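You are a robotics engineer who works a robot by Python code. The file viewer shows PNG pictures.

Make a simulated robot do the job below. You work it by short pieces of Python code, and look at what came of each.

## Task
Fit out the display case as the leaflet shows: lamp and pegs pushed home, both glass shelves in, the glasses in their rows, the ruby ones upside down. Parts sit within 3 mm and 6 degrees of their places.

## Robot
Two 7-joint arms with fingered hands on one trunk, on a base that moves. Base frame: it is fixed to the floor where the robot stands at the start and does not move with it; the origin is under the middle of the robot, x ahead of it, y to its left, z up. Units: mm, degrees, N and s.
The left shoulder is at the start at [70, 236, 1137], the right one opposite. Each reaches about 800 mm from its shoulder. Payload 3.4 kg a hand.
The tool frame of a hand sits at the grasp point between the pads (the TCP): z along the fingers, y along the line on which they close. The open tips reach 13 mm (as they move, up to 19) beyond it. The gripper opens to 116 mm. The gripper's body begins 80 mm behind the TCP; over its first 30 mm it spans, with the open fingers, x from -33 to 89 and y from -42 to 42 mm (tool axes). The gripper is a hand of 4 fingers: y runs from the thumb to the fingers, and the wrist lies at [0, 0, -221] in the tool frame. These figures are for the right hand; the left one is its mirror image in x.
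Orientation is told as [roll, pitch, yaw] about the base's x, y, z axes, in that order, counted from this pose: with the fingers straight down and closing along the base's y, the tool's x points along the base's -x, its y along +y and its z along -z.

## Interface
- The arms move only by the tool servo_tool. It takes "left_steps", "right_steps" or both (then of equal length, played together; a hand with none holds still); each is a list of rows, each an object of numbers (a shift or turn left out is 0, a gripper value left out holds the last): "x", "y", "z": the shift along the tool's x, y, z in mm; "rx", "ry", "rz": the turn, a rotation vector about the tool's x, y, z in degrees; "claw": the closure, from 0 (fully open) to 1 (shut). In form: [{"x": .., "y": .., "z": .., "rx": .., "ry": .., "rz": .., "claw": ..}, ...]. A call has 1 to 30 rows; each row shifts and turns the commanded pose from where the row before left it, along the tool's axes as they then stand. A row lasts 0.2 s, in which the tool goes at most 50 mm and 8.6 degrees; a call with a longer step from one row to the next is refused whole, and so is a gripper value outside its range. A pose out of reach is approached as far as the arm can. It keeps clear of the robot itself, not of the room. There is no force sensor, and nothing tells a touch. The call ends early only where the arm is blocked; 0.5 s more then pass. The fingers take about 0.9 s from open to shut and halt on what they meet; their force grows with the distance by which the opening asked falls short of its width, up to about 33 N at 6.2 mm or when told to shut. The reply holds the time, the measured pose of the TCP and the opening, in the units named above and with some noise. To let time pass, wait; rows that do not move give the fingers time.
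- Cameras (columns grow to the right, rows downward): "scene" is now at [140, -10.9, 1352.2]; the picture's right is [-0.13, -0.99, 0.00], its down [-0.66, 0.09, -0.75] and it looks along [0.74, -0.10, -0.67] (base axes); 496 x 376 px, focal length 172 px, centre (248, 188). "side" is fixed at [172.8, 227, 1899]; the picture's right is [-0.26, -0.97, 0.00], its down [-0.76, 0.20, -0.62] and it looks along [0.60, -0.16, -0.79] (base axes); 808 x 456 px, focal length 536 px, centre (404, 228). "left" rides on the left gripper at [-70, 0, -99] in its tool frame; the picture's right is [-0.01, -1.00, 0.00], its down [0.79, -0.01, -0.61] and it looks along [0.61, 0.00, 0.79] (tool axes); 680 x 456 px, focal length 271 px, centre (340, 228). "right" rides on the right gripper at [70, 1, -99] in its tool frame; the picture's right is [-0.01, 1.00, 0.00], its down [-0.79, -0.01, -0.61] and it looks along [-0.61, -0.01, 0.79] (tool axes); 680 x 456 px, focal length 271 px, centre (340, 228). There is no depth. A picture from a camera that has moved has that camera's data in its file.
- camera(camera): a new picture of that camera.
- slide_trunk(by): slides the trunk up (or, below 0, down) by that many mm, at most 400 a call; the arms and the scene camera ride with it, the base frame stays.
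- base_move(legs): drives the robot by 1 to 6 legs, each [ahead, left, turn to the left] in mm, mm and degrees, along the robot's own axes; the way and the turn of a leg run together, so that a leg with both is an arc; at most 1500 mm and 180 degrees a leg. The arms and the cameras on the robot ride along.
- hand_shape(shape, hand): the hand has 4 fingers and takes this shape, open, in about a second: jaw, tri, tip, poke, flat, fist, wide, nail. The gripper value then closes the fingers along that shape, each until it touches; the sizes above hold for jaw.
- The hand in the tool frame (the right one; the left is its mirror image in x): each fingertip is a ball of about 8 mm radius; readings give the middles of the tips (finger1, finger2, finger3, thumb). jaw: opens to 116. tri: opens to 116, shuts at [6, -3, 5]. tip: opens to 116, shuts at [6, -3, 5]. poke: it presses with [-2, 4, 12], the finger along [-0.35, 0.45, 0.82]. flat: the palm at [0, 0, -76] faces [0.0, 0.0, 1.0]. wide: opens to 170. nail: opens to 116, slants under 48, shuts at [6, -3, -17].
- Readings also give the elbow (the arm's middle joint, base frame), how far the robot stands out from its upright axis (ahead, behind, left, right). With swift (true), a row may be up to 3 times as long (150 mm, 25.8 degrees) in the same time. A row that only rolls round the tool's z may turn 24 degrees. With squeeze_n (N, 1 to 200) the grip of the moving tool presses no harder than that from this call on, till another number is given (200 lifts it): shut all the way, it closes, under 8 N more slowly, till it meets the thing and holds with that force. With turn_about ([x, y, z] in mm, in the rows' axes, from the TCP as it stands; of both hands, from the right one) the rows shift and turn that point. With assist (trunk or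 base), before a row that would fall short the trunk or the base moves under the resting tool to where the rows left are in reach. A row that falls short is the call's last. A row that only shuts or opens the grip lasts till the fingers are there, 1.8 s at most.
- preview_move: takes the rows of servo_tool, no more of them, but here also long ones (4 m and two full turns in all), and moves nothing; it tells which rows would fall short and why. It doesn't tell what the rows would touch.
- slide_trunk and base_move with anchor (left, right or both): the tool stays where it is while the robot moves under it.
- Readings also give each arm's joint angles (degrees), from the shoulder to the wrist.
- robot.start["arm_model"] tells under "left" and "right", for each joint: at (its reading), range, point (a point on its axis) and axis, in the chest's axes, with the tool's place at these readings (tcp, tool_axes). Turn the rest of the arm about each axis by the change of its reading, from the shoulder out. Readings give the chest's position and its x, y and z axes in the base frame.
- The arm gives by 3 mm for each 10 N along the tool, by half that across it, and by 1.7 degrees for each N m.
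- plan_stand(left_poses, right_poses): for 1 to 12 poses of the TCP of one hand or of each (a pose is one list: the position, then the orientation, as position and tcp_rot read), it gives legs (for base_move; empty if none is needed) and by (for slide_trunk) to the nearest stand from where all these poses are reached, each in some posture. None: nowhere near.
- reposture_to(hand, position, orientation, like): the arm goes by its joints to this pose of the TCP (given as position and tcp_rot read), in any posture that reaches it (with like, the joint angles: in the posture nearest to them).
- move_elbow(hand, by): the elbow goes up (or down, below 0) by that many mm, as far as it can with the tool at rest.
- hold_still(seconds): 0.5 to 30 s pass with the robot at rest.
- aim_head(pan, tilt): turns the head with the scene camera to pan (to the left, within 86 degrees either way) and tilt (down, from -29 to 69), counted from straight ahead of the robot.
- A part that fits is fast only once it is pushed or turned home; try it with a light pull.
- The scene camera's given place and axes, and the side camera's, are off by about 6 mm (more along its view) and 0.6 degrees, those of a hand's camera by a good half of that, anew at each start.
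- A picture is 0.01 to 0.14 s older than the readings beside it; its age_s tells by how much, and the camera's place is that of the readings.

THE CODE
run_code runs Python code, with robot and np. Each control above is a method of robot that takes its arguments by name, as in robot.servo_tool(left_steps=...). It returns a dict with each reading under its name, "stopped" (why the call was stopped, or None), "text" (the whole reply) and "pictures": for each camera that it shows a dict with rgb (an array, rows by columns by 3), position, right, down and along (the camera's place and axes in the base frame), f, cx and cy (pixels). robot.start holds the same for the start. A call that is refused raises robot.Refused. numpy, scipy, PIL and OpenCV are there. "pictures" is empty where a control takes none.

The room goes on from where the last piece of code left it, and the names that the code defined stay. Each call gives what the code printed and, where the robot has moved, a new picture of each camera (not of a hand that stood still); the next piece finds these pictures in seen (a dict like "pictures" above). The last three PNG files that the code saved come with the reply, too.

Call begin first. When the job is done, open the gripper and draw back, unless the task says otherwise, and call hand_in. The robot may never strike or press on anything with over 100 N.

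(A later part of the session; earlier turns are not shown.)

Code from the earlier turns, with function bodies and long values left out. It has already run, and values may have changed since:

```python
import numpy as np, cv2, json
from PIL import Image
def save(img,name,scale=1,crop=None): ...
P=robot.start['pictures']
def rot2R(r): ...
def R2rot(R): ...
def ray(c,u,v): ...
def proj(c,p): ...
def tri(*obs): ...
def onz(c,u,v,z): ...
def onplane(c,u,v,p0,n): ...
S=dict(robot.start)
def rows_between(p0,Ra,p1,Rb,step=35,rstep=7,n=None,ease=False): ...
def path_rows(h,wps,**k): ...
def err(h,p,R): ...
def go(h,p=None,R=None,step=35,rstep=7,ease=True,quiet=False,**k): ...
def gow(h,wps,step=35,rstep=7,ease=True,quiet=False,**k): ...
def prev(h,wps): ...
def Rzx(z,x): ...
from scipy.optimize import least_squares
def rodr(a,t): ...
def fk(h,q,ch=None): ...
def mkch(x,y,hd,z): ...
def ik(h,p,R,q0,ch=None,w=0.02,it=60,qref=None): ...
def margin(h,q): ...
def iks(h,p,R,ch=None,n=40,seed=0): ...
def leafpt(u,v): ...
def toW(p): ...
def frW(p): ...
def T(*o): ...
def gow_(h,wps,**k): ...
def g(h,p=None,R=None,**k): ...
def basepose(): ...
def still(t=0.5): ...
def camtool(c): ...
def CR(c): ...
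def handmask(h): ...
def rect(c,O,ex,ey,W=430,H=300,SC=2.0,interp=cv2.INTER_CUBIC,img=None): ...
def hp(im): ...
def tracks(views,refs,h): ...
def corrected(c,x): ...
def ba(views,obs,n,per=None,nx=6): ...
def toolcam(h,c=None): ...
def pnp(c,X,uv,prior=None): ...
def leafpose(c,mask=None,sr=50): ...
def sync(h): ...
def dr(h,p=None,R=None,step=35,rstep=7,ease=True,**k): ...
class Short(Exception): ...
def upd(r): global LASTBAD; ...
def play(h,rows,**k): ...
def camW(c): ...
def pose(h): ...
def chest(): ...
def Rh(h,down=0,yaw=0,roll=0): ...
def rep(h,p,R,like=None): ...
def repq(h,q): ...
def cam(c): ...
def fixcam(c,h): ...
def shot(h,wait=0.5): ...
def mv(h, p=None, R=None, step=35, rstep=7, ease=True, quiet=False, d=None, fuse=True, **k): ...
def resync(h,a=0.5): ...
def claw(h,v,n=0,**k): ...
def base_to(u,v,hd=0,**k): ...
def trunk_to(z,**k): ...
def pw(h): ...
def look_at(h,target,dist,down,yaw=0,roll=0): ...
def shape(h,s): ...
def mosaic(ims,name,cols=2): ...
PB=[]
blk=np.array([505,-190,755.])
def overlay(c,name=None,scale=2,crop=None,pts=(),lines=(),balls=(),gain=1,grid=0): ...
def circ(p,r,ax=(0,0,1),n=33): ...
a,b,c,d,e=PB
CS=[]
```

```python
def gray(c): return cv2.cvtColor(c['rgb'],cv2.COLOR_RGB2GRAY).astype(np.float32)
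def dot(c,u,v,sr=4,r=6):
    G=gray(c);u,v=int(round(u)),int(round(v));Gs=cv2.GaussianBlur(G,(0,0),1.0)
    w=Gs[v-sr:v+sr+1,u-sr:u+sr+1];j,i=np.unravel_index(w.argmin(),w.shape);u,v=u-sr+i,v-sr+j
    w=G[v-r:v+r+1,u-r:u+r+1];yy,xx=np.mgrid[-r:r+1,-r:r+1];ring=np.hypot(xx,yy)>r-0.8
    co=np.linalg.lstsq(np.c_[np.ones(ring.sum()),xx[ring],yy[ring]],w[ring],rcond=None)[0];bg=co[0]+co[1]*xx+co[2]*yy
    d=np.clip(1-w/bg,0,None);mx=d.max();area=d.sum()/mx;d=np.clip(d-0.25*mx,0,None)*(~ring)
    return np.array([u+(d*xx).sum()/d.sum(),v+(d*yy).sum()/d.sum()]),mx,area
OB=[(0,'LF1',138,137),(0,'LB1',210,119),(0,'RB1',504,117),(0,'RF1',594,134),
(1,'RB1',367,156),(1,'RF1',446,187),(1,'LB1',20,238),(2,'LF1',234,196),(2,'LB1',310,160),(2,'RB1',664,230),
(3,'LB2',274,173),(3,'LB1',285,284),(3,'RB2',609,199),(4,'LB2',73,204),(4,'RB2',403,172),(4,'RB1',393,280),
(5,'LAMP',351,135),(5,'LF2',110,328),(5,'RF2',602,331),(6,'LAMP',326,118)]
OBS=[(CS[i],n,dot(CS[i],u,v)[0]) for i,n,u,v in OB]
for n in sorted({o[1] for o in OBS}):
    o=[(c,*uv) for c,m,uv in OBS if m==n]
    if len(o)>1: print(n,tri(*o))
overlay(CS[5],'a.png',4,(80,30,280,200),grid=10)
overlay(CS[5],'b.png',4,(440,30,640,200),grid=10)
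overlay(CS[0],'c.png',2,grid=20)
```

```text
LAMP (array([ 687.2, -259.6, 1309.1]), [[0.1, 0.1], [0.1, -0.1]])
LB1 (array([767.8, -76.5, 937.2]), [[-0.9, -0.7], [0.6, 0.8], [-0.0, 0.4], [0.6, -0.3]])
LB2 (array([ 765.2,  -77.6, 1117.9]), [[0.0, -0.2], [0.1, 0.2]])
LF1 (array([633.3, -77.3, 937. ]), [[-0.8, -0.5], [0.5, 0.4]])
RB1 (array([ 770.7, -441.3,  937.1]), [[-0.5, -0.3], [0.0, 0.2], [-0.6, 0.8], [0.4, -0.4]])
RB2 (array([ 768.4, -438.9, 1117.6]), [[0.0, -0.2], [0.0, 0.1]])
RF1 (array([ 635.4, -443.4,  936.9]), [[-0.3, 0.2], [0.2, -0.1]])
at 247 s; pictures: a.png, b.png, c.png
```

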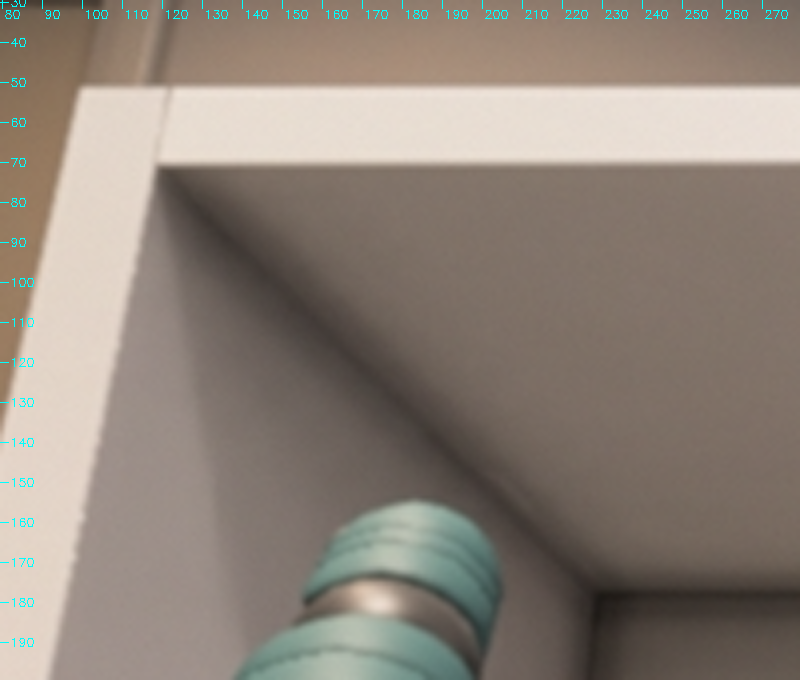

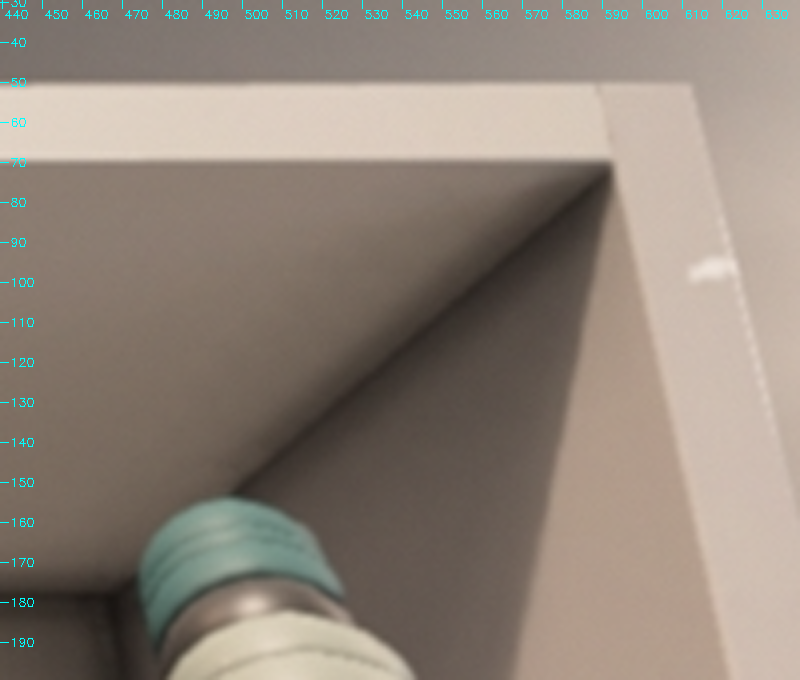

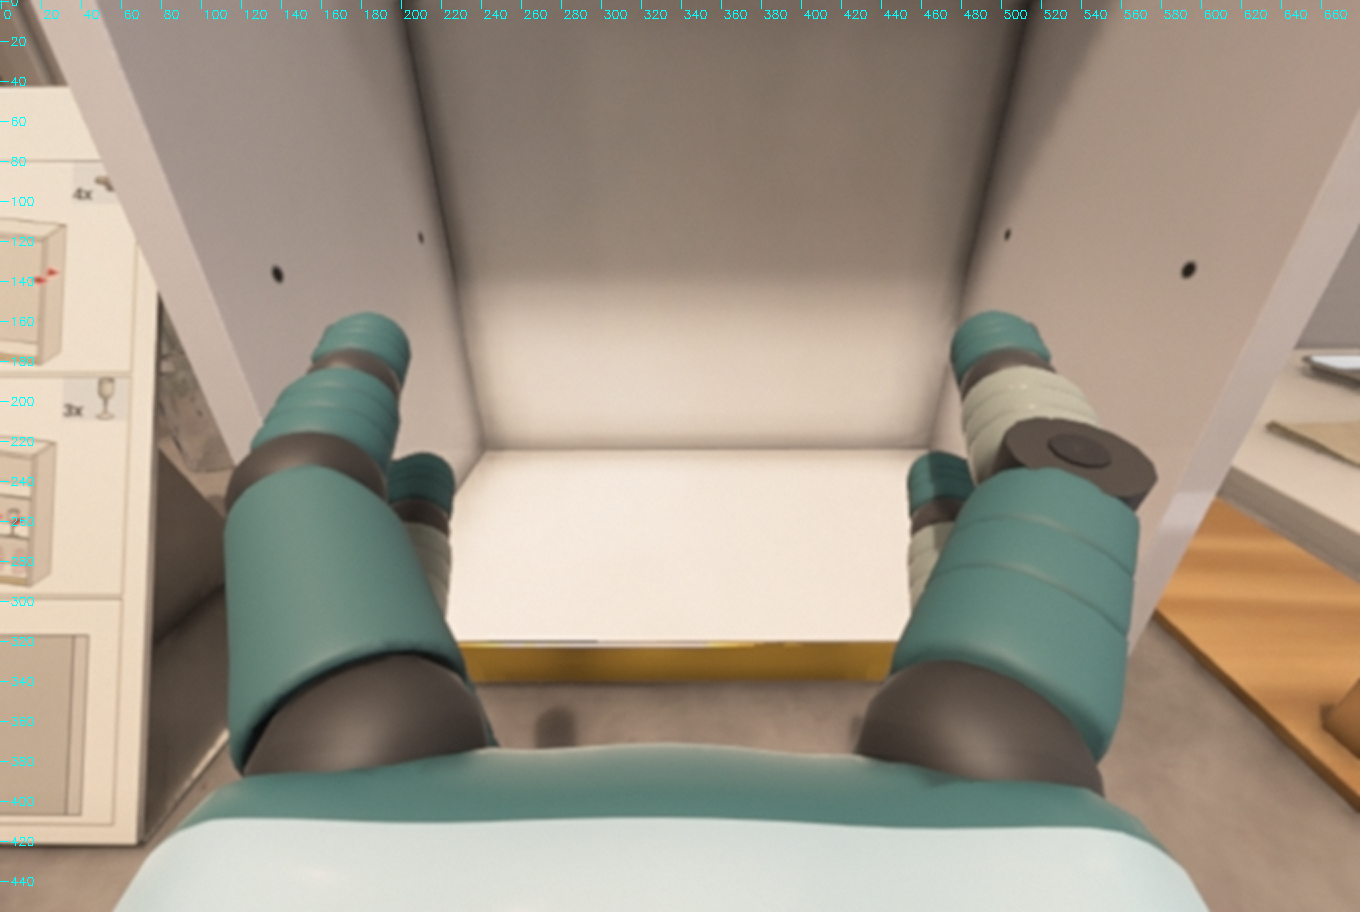

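```python
from scipy.ndimage import map_coordinates
HM=cv2.erode(np.minimum(handmask('left'),np.roll(handmask('left'),8,0)),np.ones((5,5),np.uint8))
def edge_pts(c,A,B,sr=3,step=8,mask=HM,thr=2.0):
    # measure image edge points near the projection of the segment A-B; returns (s along the segment, pixel)
    if '_g' not in c: c['_g']=[cv2.GaussianBlur(c['rgb'][...,k].astype(np.float32),(0,0),0.7) for k in range(3)]
    s=np.linspace(0.03,0.97,max(3,int(np.linalg.norm(B-A)/step)));Pw=A+s[:,None]*(B-A)
    ok=(Pw-c['position'])@c['along']>20;s,Pw=s[ok],Pw[ok]
    if len(s)==0:return np.zeros(0),np.zeros((0,2))
    uv=proj(c,Pw);t=proj(c,Pw+(B-A)*1e-3)-uv;t/=np.linalg.norm(t,axis=1)[:,None];nn=np.c_[-t[:,1],t[:,0]]
    Hh,Ww=c['rgb'].shape[:2];ok=(uv[:,0]>6)&(uv[:,0]<Ww-7)&(uv[:,1]>6)&(uv[:,1]<Hh-7);s,uv,t,nn=s[ok],uv[ok],t[ok],nn[ok]
    if mask is not None:
        ok=mask[uv[:,1].astype(int),uv[:,0].astype(int)]>0;s,uv,t,nn=s[ok],uv[ok],t[ok],nn[ok]
    if len(s)==0:return np.zeros(0),np.zeros((0,2))
    k=np.arange(-sr-0.5,sr+0.6,0.25);Q=uv[:,None,None]+k[None,:,None,None]*nn[:,None,None]+np.array([-2,-1,0,1,2])[None,None,:,None]*t[:,None,None]
    pr=np.array([map_coordinates(G,[Q[...,1],Q[...,0]],order=1,mode='nearest').mean(2) for G in c['_g']])
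    gr=np.linalg.norm(pr[...,4:]-pr[...,:-4],axis=0);kk=k[2:-2];j=gr.argmax(1);mx=gr.max(1)
    w=np.clip(gr-0.7*mx[:,None],0,None)*(abs(kk[None]-kk[j][:,None])<1.6);o=(w*kk).sum(1)/(w.sum(1)+1e-9)
    ok=(j>0)&(j<len(kk)-1)&(mx>thr*1.7)
    return s[ok],(uv+o[:,None]*nn)[ok]
def edge_res(c,A,B,s,uv):
    Pw=A+s[:,None]*(B-A);p=proj(c,Pw);t=proj(c,Pw+(B-A)*1e-3)-p;t/=np.linalg.norm(t,axis=1)[:,None]
    return (uv-p)[:,0]*-t[:,1]+(uv-p)[:,1]*t[:,0]
CN=['u0','vc','yaw','w','t','zc','zt','zf','D','uF','uB','z1','z2','uL']
CP=dict(u0=598,vc=-259.5,yaw=0.3,w=181,t=16,zc=1309,zt=1325,zf=770,D=205,uF=36,uB=170,z1=937,z2=1117.6,uL=90)
def C2W(p,m=None):
    m=m or CP;a=np.radians(m['yaw']);x,y,z=p
    return np.array([m['u0']+x*np.cos(a)-y*np.sin(a),m['vc']+x*np.sin(a)+y*np.cos(a),z])
def holes(m=None):
    m=m or CP;H={'LAMP':C2W((m['uL'],0,m['zc']),m)}
    for s,y in(('L',m['w']),('R',-m['w'])):
        for f in'FB':
            for l in'12':H[s+f+l]=C2W((m['u'+f],y,m['z'+l]),m)
    return H
def cedges(m=None):
    m=m or CP;w,t=m['w'],m['t'];f=lambda *p:C2W(p,m)
    return [(f(0,w,m['zf']),f(0,w,m['zc'])),(f(0,-w,m['zf']),f(0,-w,m['zc'])),(f(0,w+t,745),f(0,w+t,m['zt'])),(f(0,-w-t,745),f(0,-w-t,m['zt'])),
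     (f(0,w,m['zc']),f(0,-w,m['zc'])),(f(0,w+t,m['zt']),f(0,-w-t,m['zt'])),(f(m['D'],w,m['zf']),f(m['D'],-w,m['zf'])),(f(0,w,m['zf']),f(m['D'],w,m['zf'])),(f(0,-w,m['zf']),f(m['D'],-w,m['zf']))]
def fitcase(views,OBS,sr,free=CN):
    E=[[edge_pts(c,A,B,sr) for A,B in cedges()] for c in views];nf=len(free)
    def res(x):
        m=dict(CP);m.update(zip(free,x[:nf]));H=holes(m);ed=cedges(m);r=[]
        for i,c in enumerate(views):
            cc=corrected(c,x[nf+6*i:nf+6*i+6])
            for (A,B),(s,uv) in zip(ed,E[i]):
                if len(s):r.append(edge_res(cc,A,B,s,uv)/0.5)
            for c_,n,uv in OBS:
                if c_ is c:r.append((proj(cc,H[n])-uv)/0.12)
        r.append((x[nf:].reshape(-1,6)/[.5,.5,.5,.08,.08,.08]).ravel());return np.concatenate(r)
    s=least_squares(res,np.r_[[CP[k] for k in free],np.zeros(6*len(views))],loss='soft_l1',max_nfev=25)
    CP.update(zip(free,map(float,s.x[:nf])));print({k:round(v,2) for k,v in CP.items()},np.median(abs(s.fun)));return s.x[nf:].reshape(-1,6)
for sr in(6,3,2): dx=fitcase(CS+PB[:2],OBS,sr)
print(dx)
mosaic([overlay(corrected(CS[i],dx[i]),None,1,lines=cedges(),pts=holes().values()) for i in(0,2,5,6)],'a.png')
for c,n,uv in OBS:
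    H=holes()[n];d=H-c['position'];ax=np.array([0,0,1]) if n=='LAMP' else np.array([0,1,0]);z=d@c['along'];cosv=z/np.linalg.norm(d)
    ar=dot(c,*uv,r=8)[2];print(n,round(2*np.sqrt(ar*(z/271)**2*cosv/abs(d@ax/np.linalg.norm(d))/np.pi),1),end='; ')
```

```text
{'u0': 598.03, 'vc': -260.19, 'yaw': 0.4, 'w': 181.32, 't': 18.14, 'zc': 1310.45, 'zt': 1327.88, 'zf': 770.52, 'D': 206.36, 'uF': 34.56, 'uB': 169.53, 'z1': 938.36, 'z2': 1118.09, 'uL': 90.62} 0.22302649991604948
{'u0': 598.12, 'vc': -260.12, 'yaw': 0.36, 'w': 181.35, 't': 18.14, 'zc': 1310.43, 'zt': 1327.9, 'zf': 770.42, 'D': 206.3, 'uF': 34.55, 'uB': 169.53, 'z1': 938.3, 'z2': 1118.06, 'uL': 90.74} 0.22261758842766105
{'u0': 598.08, 'vc': -260.11, 'yaw': 0.36, 'w': 181.28, 't': 18.16, 'zc': 1310.33, 'zt': 1327.79, 'zf': 770.49, 'D': 206.15, 'uF': 34.48, 'uB': 169.43, 'z1': 938.31, 'z2': 1118.02, 'uL': 90.73} 0.2193305782574931
[[-0.73 -0.69 -0.2   0.13 -0.02  0.05]
 [ 0.26 -0.07  0.27  0.05  0.06 -0.07]
 [-0.35  0.41 -0.03  0.02  0.01  0.  ]
 [-0.1  -0.01 -0.65  0.06  0.15 -0.02]
 [ 0.4  -0.04 -0.17  0.07  0.07 -0.02]
 [ 0.4   0.24  0.59  0.09 -0.1   0.04]
 [-0.1  -0.3  -0.11  0.05 -0.06 -0.01]
 [-0.14 -0.49  0.08  0.07  0.01 -0.04]
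 [ 0.09  0.23  0.24  0.01  0.05 -0.04]]
LF1 5.9; LB1 7.7; RB1 6.9; RF1 6.0; RB1 6.9; RF1 6.0; LB1 6.5; LF1 5.9; LB1 6.9; RB1 6.2; LB2 6.8; LB1 9.7; RB2 6.4; LB2 6.4; RB2 7.4; RB1 9.7; LAMP 8.6; LF2 6.2; RF2 6.1; LAMP 8.7;
at 247 s; pictures: a.png
```

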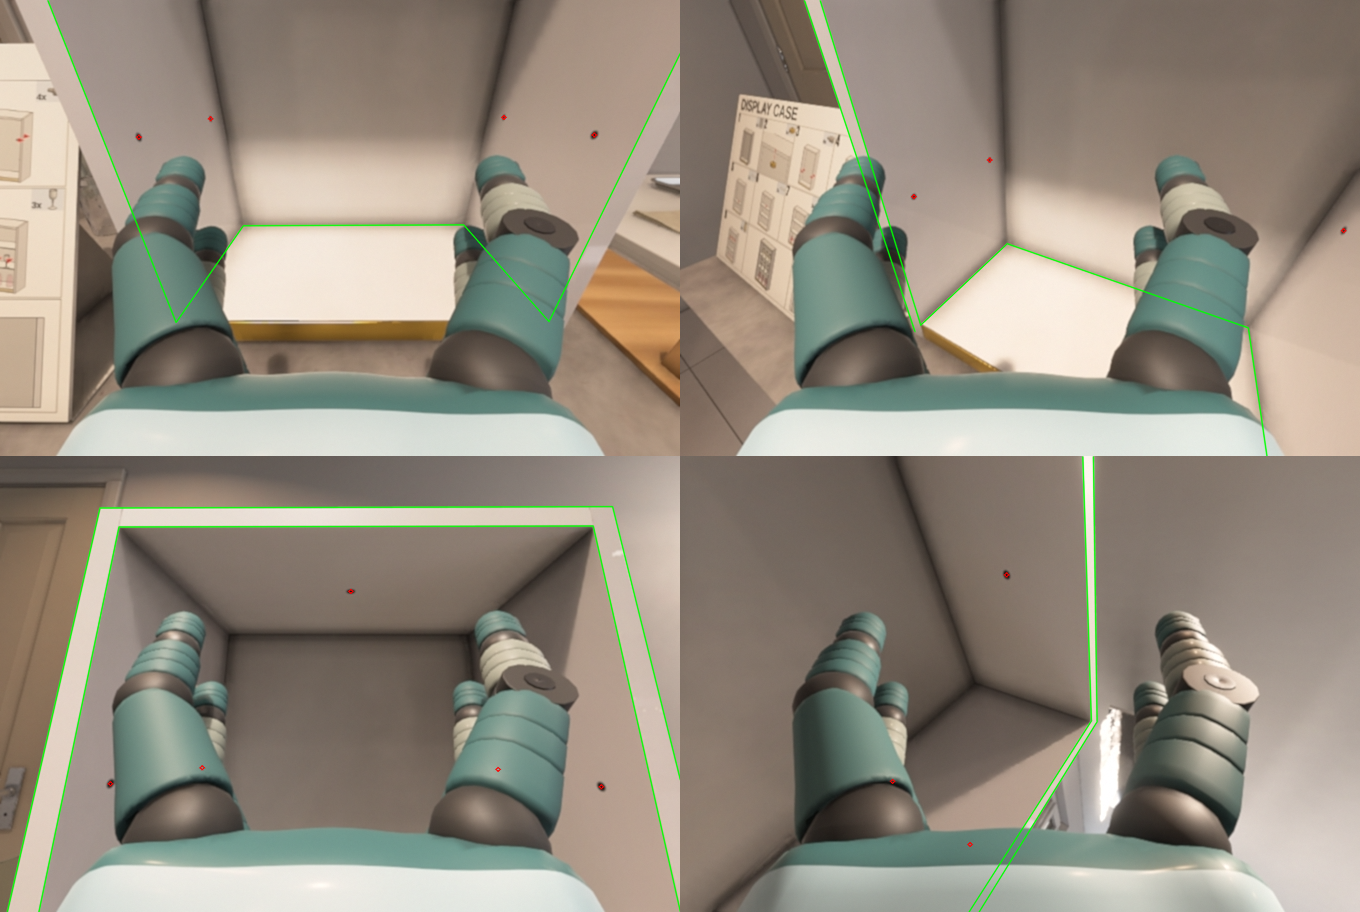

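```python
ZT=742
BOX={'table':(446,1150,-660,410,0,ZT),'table2':(360,1150,-2500,-665,0,760),'wall':(1145,1300,-3000,3000,0,2500),'cab':(-1000,235,1015,2000,0,2300),
'caseL':(598,815,-79,-60,ZT,1328),'caseR':(598,815,-460,-441,ZT,1328),'caseT':(598,815,-460,-60,1310,1328),'caseB':(598,815,-460,-60,ZT,770.5),'caseK':(804,815,-460,-60,ZT,1328),
'shA':(780,1145,378,398,ZT,945),'shB':(985,1015,-390,-20,ZT,945),'rack':(480,820,-640,-470,ZT,800),'block':(471,551,-267,-124,ZT,771),'leafbase':(510,720,-28,395,ZT,760)}
for i in range(10): BOX['leaf%d'%i]=(510+15.5*i,530+15.5*i+ (60 if i<8 else 5),-28,395,755+25*i,782+25*i)
def spheres(h,q,ch=None,op=None):
    p,R,pts,ax=fk(h,q,ch);sx=-1 if h=='left' else 1;o=[]
    for t in np.linspace(0,1,6): o.append(('upper',pts[1]+(pts[3]-pts[1])*t,58))
    o.append(('elbow',pts[3],70))
    for t in np.linspace(0,1,8): o.append(('fore',pts[3]+(pts[5]-pts[3])*t,48))
    o.append(('wrist',pts[5],62))
    for z in(-180,-150,-120): o.append(('hand',p+R@[0,0,z],42))
    for y in(-18,18): o.append(('hand',p+R@[0,y,-100],34))
    o.append(('cam',p+R@[sx*70,0,-103],23))
    op=S[h+'_opening'] if op is None else op;yt=op/2+8
    for x in(-19,19):
        for s in(-1,1): o+=[('tip',p+R@[x,s*yt,5],8),('finger',p+R@[x,s*(0.55*yt+24),-35],13),('finger',p+R@[x,s*32,-72],15)]
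    return o
def clear(h,q=None,ch=None,op=None,n=3,skip=()):
    q=S[h+'_joint angles'] if q is None else q;o=spheres(h,q,ch,op);Pn=np.array([x[1] for x in o]);rr=np.array([x[2] for x in o]);out=[]
    for k,b in BOX.items():
        if k in skip:continue
        lo,hi=np.array(b[0::2]),np.array(b[1::2]);d=np.linalg.norm(np.maximum(0,np.maximum(lo-Pn,Pn-hi)),axis=1)-rr;j=d.argmin();out.append((round(float(d[j])),o[j][0],k))
    return sorted(out)[:n]
print(clear('right'),clear('left'))
mv('right',[480,-250,1100],Rh('right',-20,0,-40))
base_to(-250,0)
trunk_to(1430)
QHANG=[-4,4,0,12,0,5,90]
repq('left',QHANG);print(S['stands out'])
ch=mkch(720,650,0,1430)
for q in iks('right',[1064,140,790],Rh('right',80,-45),ch)[:14]: print(q.round(),fk('right',q,ch)[2][3].round(),clear('right',q,ch))
```

```text
[(125, 'cam', 'caseL'), (131, 'tip', 'caseT'), (150, 'wrist', 'block')] [(283, 'tip', 'table'), (385, 'cam', 'leafbase'), (391, 'cam', 'leaf0')]
right -> [ 480. -250. 1100.] err [ 0.5 -1.9 -0.4] [ 0.07 -0.03  0.17] q [ 13  49 -30 116 116  40 -27] open 116.1
base [-250.7    3.4    0.3] stands out [630.0, 263.0, 487.0, 509.0]
chest [-248.74    2.27 1429.9 ]
left at [-108.56  295.39  638.5 ] err [1.  0.9 1.5] [ 0.37  0.09 -0.01] q [-3.7, 4.3, -3.0, 11.6, 10.5, 5.3, 82.4]
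[630.0, 263.0, 369.0, 509.0]
[  6.  43. -32.  49.  51. -39. 129.] [ 834.  236. 1225.] [(12, 'tip', 'wall'), (32, 'tip', 'table'), (93, 'tip', 'shB')]
[  8.  11.  40.  49.   3. -53.  92.] [ 849.  343. 1171.] [(12, 'tip', 'wall'), (32, 'tip', 'table'), (93, 'tip', 'shB')]
[   5.   42.  -28.   49. -131.   40.  -52.] [ 831.  240. 1221.] [(12, 'tip', 'wall'), (32, 'tip', 'table'), (93, 'tip', 'shB')]
[   5.   42.  -28.   49. -131.   40.  -52.] [ 831.  240. 1221.] [(12, 'tip', 'wall'), (32, 'tip', 'table'), (93, 'tip', 'shB')]
[  42.   51. -114.   49.  -86.   17.  -37.] [ 908.  217. 1280.] [(12, 'tip', 'wall'), (32, 'tip', 'table'), (93, 'tip', 'shB')]
[ 28.  53. -85.  49.  77. -25. 142.] [ 879.  213. 1265.] [(12, 'tip', 'wall'), (32, 'tip', 'table'), (93, 'tip', 'shB')]
[ 15.   6.  56.  49.  -9. -53.  83.] [ 872.  364. 1173.] [(12, 'tip', 'wall'), (32, 'tip', 'table'), (93, 'tip', 'shB')]
[ 15.   5.  57.  49.  -9. -53.  83.] [ 873.  364. 1173.] [(12, 'tip', 'wall'), (32, 'tip', 'table'), (93, 'tip', 'shB')]
[ 45.   5. 121.  49. -54. -38.  50.] [ 970.  366. 1229.] [(12, 'tip', 'wall'), (32, 'tip', 'table'), (93, 'tip', 'shB')]
[ 46.   5. 123.  49. -56. -37.  49.] [ 972.  364. 1232.] [(12, 'tip', 'wall'), (32, 'tip', 'table'), (93, 'tip', 'shB')]
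[  48.   49. -127.   49.  -75.   13.  -39.] [ 921.  222. 1285.] [(12, 'tip', 'wall'), (32, 'tip', 'table'), (93, 'tip', 'shB')]
[  48.   49. -129.   49.  -73.   13.  -40.] [ 924.  223. 1286.] [(12, 'tip', 'wall'), (32, 'tip', 'table'), (93, 'tip', 'shB')]
[  32.    1.   92.   49.  146.   47. -116.] [ 930.  381. 1197.] [(12, 'tip', 'wall'), (32, 'tip', 'table'), (93, 'tip', 'shB')]
[   1.   29.    1.   49. -149.   48.  -65.] [ 821.  279. 1193.] [(12, 'tip', 'wall'), (32, 'tip', 'table'), (93, 'tip', 'shB')]
at 257 s; pictures: scene, right, left, side
```

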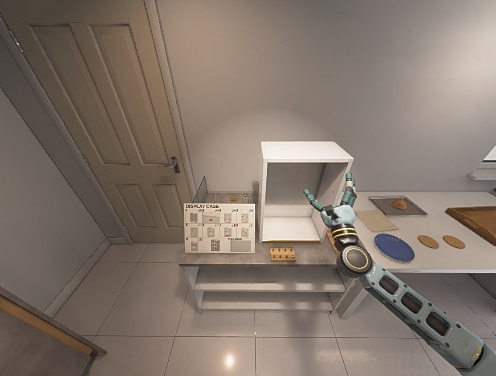

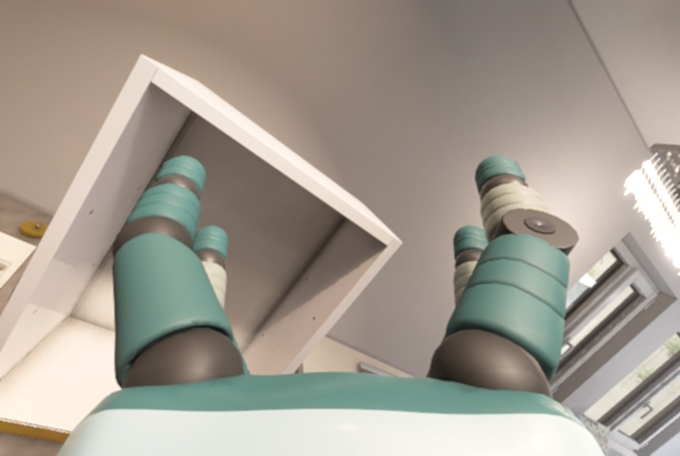

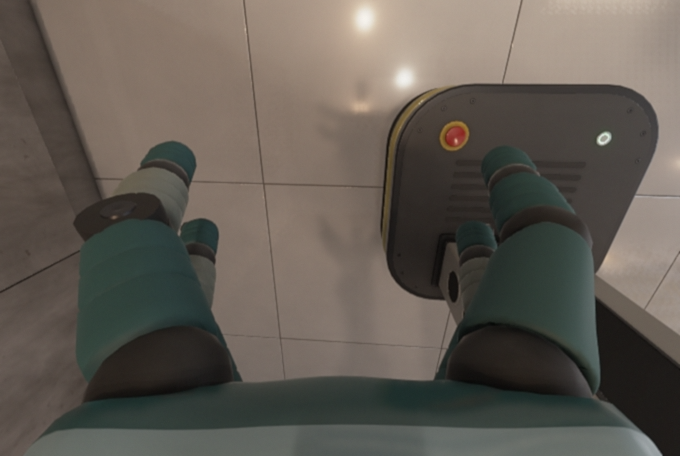

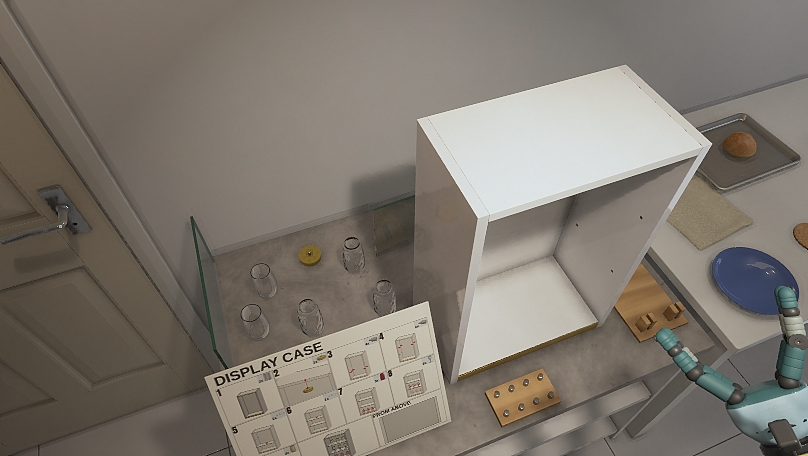

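```python
c=shot('left');b=basepose()
for z in(50,150,200,250,300): print(z,[ (onz(c,*uv,z)[:2]-b[:2]).round() for uv in[(388,245),(400,150),(381,215),(655,160),(620,225),(540,85)]])
repq('left',[-4,2,0,14,0,0,0]);print(S['stands out'])
ch=chest()
q,e=ik('right',ch[0]+[330,-240,-290],Rh('right',80),[20,20,-20,90,0,-90,100]);print(q,e,fk('right',q)[2][3]-ch[0])
q,e=ik('right',ch[0]+[380,-240,-260],Rh('right',60),[10,10,-10,100,0,-90,100]);print(q,e,fk('right',q)[2][3]-ch[0])
QCARRY=q
```

```text
50 [array([-187.,  185.]), array([ 79., 180.]), array([-95., 213.]), array([  73., -417.]), array([ -96., -411.]), array([ 225., -107.])]
150 [array([-134.,  200.]), array([ 94., 195.]), array([-55., 223.]), array([  88., -317.]), array([ -56., -311.]), array([219., -51.])]
200 [array([-108.,  207.]), array([101., 202.]), array([-35., 228.]), array([  96., -266.]), array([ -36., -261.]), array([216., -23.])]
250 [array([-81., 214.]), array([109., 210.]), array([-16., 233.]), array([ 104., -216.]), array([ -16., -212.]), array([213.,   5.])]
300 [array([-55., 221.]), array([116., 217.]), array([  4., 238.]), array([ 112., -166.]), array([   4., -162.]), array([210.,  33.])]
left at [-109.67  265.32  635.1 ] err [ 0.6 -1.1 -0.1] [ 0.15 -0.17 -0.17] q [-5.9, 2.3, -2.9, 17.5, -25.6, -1.5, 28.3]
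[630.0, 263.0, 304.0, 510.0]
[  -3.31   41.55   -8.48  143.     41.54 -113.58  130.99] 4.4863156921499305 [  88.04 -413.89 -209.1 ]
[  -4.28   15.74   -1.57  143.     13.53 -111.08  104.79] 22.561067970036465 [  79.75 -309.08 -265.09]
at 259 s; pictures: scene, left, side
```

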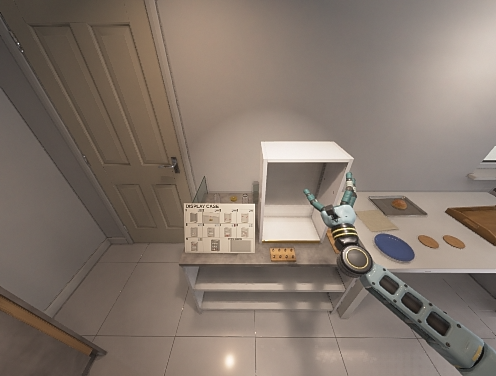

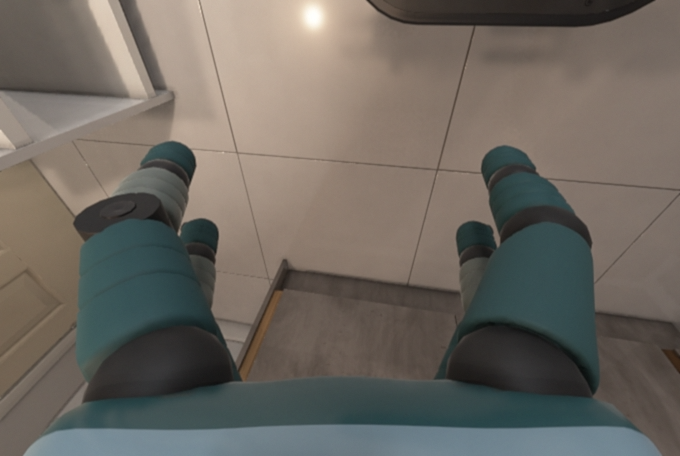

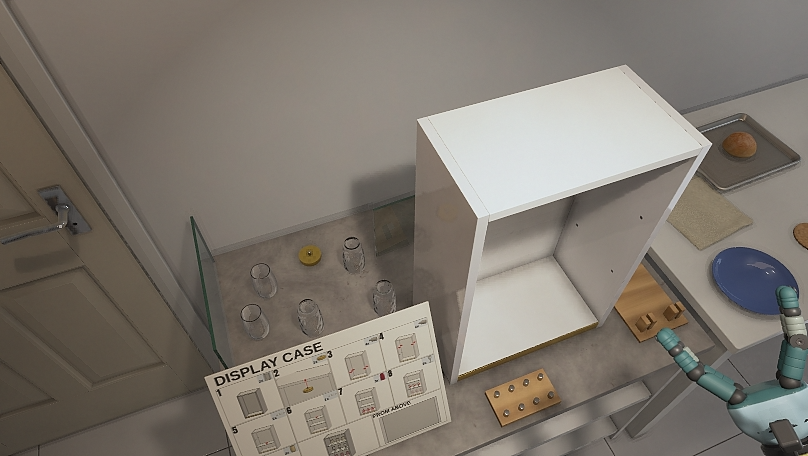

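```python
base_to(-250,678)
ch=chest()
pC=np.array([270,-470,-280.]);RC=Rh('right',60,-45)
for q in iks('right',ch[0]+pC,RC)[:10]: print(q.round(),(fk('right',q)[2][3]-ch[0]).round())
upd(robot.aim_head(pan=-10,tilt=55));c=shot('scene')
overlay(c,'a.png',2,lines=[[np.array(p) for p in[(446,410,ZT),(1145,410,ZT),(1145,-660,ZT),(446,-660,ZT),(446,410,ZT)]],[np.array(p) for p in[(235,1015,0),(235,1015,1200)]],[np.array(p) for p in[(1145,400,0),(1145,1500,0)]]])
```

```text
base [-256.4  667.1    1.7] stands out [630.0, 263.0, 306.0, 507.0]
at 265 s; pictures: scene, right, left, side, a.png
```

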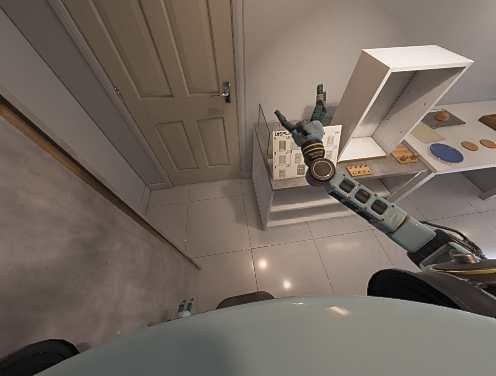

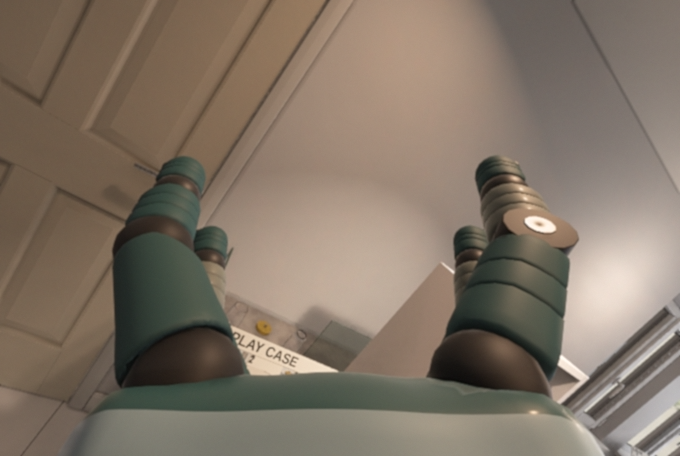

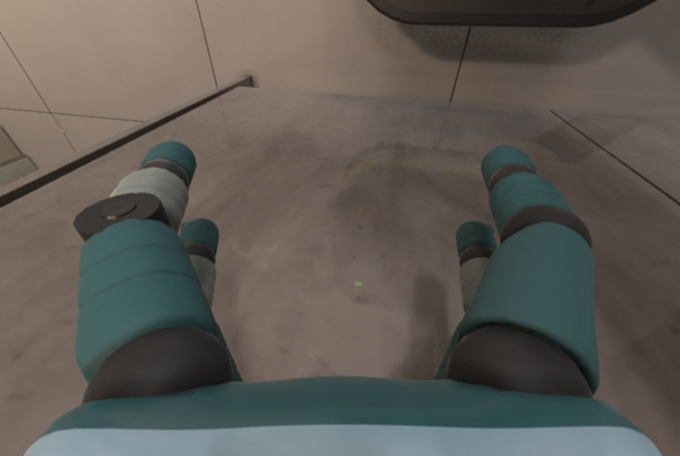

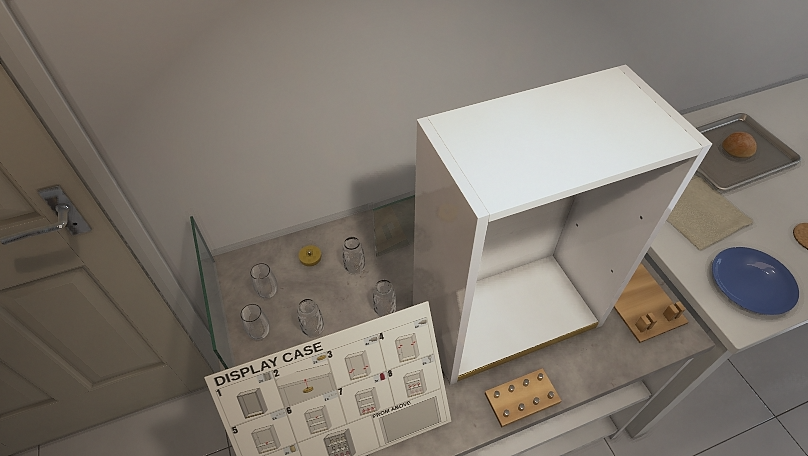

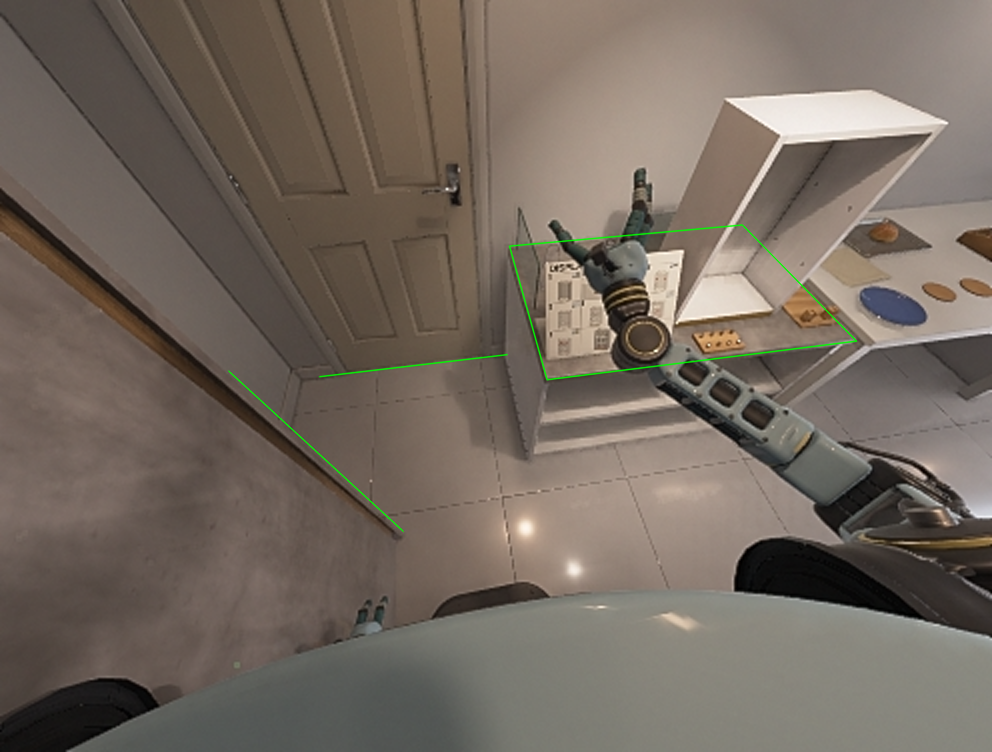

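```python
pC=np.array([270,-570,-310.]);RC=Rh('right',50,-60)
ch=chest();q,e=ik('right',ch[0]+ch[1]@pC,ch[1]@RC,[-10,30,20,110,0,-60,90]);print(q,e,(fk('right',q)[2][3]-ch[0]).round())
QC=q
for u in range(-250,760,100):
    c_=mkch(u,678,0,1430);print(u,clear('right',QC,c_,n=2),clear('left',None,c_,n=2))
repq('right',QC);print(S['stands out'])
```

```text
[-24.88   4.25  49.   132.86   7.3  -80.19 113.22] 0.0010625204136281517 [ -21. -279. -254.]
-250 [(513, 'tip', 'table'), (516, 'upper', 'cab')] [(21, 'wrist', 'cab'), (699, 'tip', 'table')]
-150 [(444, 'tip', 'caseL'), (446, 'tip', 'table')] [(21, 'wrist', 'cab'), (633, 'tip', 'table')]
-50 [(355, 'tip', 'caseL'), (364, 'tip', 'leaf5')] [(21, 'wrist', 'cab'), (566, 'cam', 'table')]
50 [(274, 'tip', 'caseL'), (279, 'tip', 'leaf7')] [(21, 'wrist', 'cab'), (509, 'cam', 'table')]
150 [(195, 'tip', 'leaf8'), (195, 'tip', 'leaf9')] [(22, 'elbow', 'cab'), (465, 'cam', 'table')]
250 [(116, 'tip', 'leaf9'), (129, 'tip', 'leaf8')] [(54, 'elbow', 'cab'), (439, 'cam', 'table')]
350 [(89, 'tip', 'leaf9'), (114, 'tip', 'caseL')] [(135, 'elbow', 'cab'), (433, 'cam', 'table')]
450 [(89, 'tip', 'leaf9'), (112, 'tip', 'caseL')] [(228, 'elbow', 'cab'), (433, 'cam', 'table')]
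550 [(112, 'tip', 'caseL'), (116, 'tip', 'caseK')] [(325, 'elbow', 'cab'), (379, 'tip', 'wall')]
650 [(101, 'elbow', 'leaf9'), (124, 'elbow', 'leaf8')] [(279, 'tip', 'wall'), (422, 'elbow', 'cab')]
750 [(51, 'tip', 'wall'), (105, 'elbow', 'leaf9')] [(179, 'tip', 'wall'), (433, 'cam', 'table')]
right at [  27.56  102.34 1121.4 ] err [-1.   0.1  0.5] [ 0.07  0.35 -0.1 ] q [-24.8, 4.7, 48.9, 132.9, 7.4, -80.8, 113.5]
[352.0, 263.0, 304.0, 632.0]
at 268 s; pictures: scene, right, side
```

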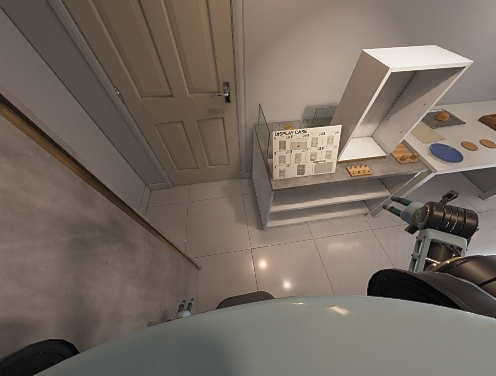

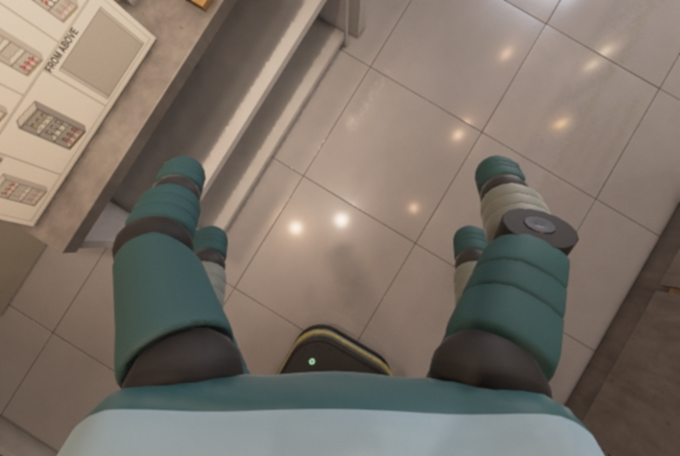

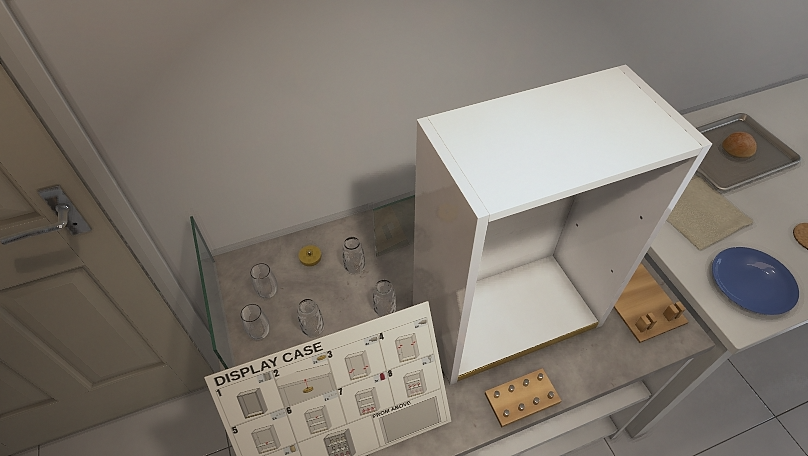

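```python
def drive(u,v,hd=0,maxleg=220,tol=8,**k):
    for it in range(20):
        b=basepose();d=np.array([u-b[0],v-b[1]]);dist=np.linalg.norm(d);dh=hd-b[2]
        if dist<tol and abs(dh)<1.0:break
        n=max(1,np.ceil(dist/maxleg));d=d/n
        if abs(dh)>4: dh=dh/n
        a=np.radians(b[2]+dh/2)
        upd(robot.base_move(legs=[[float(d[0]*np.cos(a)+d[1]*np.sin(a)),float(-d[0]*np.sin(a)+d[1]*np.cos(a)),float(dh)]],**k))
        if LASTBAD:break
    sync('left');sync('right');print('base',basepose(),'legs',it,'t',S['t'])
    if LASTBAD: raise Short(LASTBAD)
SV=[]
drive(100,665);drive(300,675)
drive(500,675);SV.append(shot('right'))
drive(700,672);SV.append(shot('right'))
mosaic(SV,'a.png')
```

```text
base [ 99.8 663.7   0. ] legs 2 t 272.0
base [305.6 677.2   0.2] legs 1 t 274.2
base [501.5 674.9  -0.3] legs 1 t 276.4
!! stopped in leg 1 : the robot was blocked; the commanded pose is now the measured one
STOPPED: stopped in leg 1: the robot was blocked; the commanded pose is now the measured one
base [610.5 672.2  -0.3] legs 0 t 284.7
Traceback (most recent call last):
  File "code35", line 16, in <module>
    drive(700,672);SV.append(shot('right'))
    ~~~~~^^^^^^^^^
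  File "code35", line 12, in drive
    if LASTBAD: raise Short(LASTBAD)
                ^^^^^^^^^^^^^^^^^^^^
Short: stopped in leg 1: the robot was blocked; the commanded pose is now the measured one
at 285 s; pictures: scene, right, left, side
```

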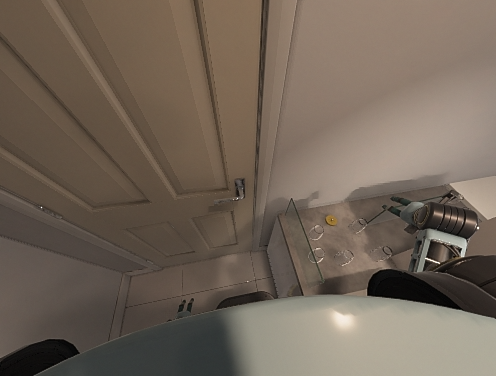

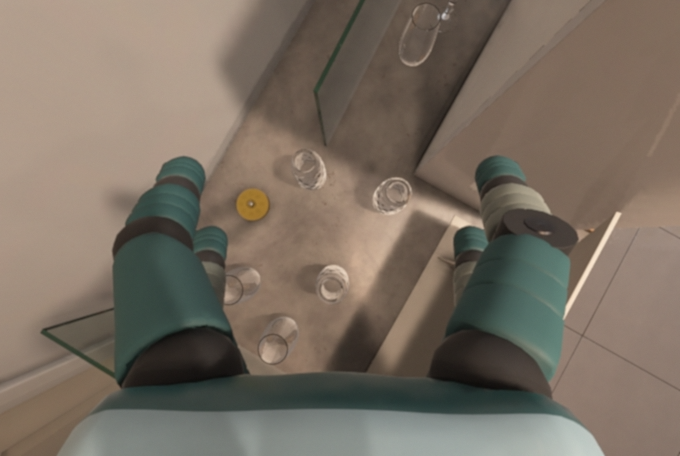

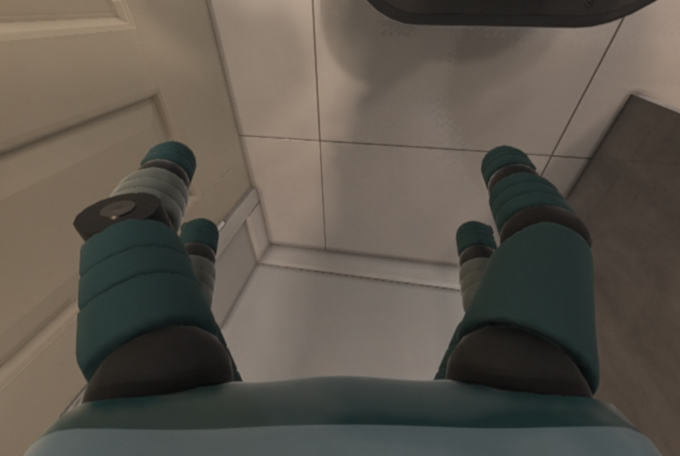

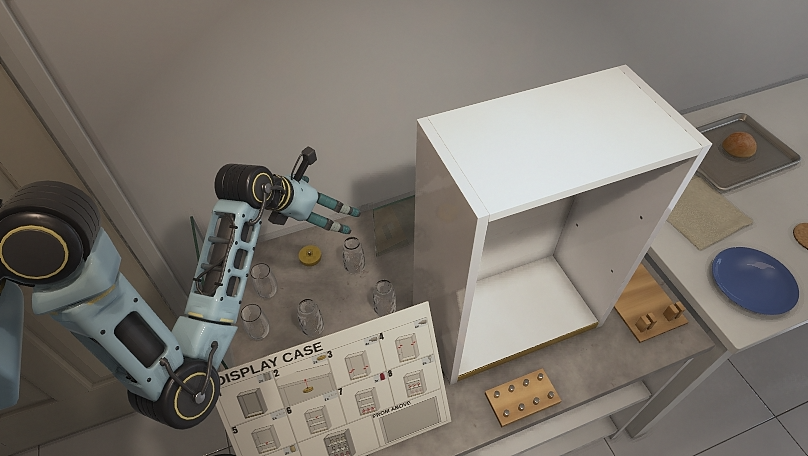

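```python
print(S['stands out'],S['chest position'],S['chest axes'],S['right_joint angles'],S['left_joint angles'],pw('left'),pw('right'))
upd(robot.aim_head(pan=0,tilt=50));c=shot('scene');cs=c
b=basepose()
overlay(c,'a.png',5,(120,200,360,350),grid=10,lines=[[np.array(p) for p in[(446,410,0),(1145,410,0),(1145,1500,0)]],[np.array([b[0]+x,b[1]+y,250]) for x,y in[(0,235),(230,235),(230,-235),(0,-235)]]])
l=shot('left');overlay(l,'b.png',2,grid=20)
for uv in[(240,133),(257,190),(210,10),(370,0),(400,22),(600,25),(650,0)]: print(uv,onz(l,*uv,0),onz(l,*uv,250))
s0=camW(P['side']);s1=cam('side');d=cv2.absdiff(s0['rgb'],s1['rgb']);Image.fromarray(np.clip(d.astype(int)*3,0,255).astype(np.uint8)).save('c.png')
```

```text
[352.0, 263.0, 305.0, 630.0] [528.7, 736.4, 1430.4] [[0.994, 0.1091, -0.0001], [-0.1091, 0.994, 0.0], [0.0001, 0.0, 1.0]] [-24.8, 4.5, 48.9, 133.0, 7.4, -80.7, 113.5] [-6.5, 2.7, -5.1, 18.8, -23.7, -2.2, 28.9] [753.   935.17 634.5 ] [ 877.68  102.8  1121.5 ]
(240, 133) [1161.11 1161.52    0.  ] [1014.97 1060.33  250.  ]
(257, 190) [1147.18 1354.95    0.  ] [1005.82 1187.38  250.  ]
(210, 10) [1164.77  879.76    0.  ] [1017.38  875.26  250.  ]
(370, 0) [801.41 860.97   0.  ] [778.7  862.91 250.  ]
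(400, 22) [735.4  896.24   0.  ] [735.34 886.08 250.  ]
(600, 25) [355.45 896.15   0.  ] [485.77 886.02 250.  ]
(650, 0) [294.59 859.08   0.  ] [445.79 861.67 250.  ]
at 287 s; pictures: scene, side, a.png, b.png, c.png
```

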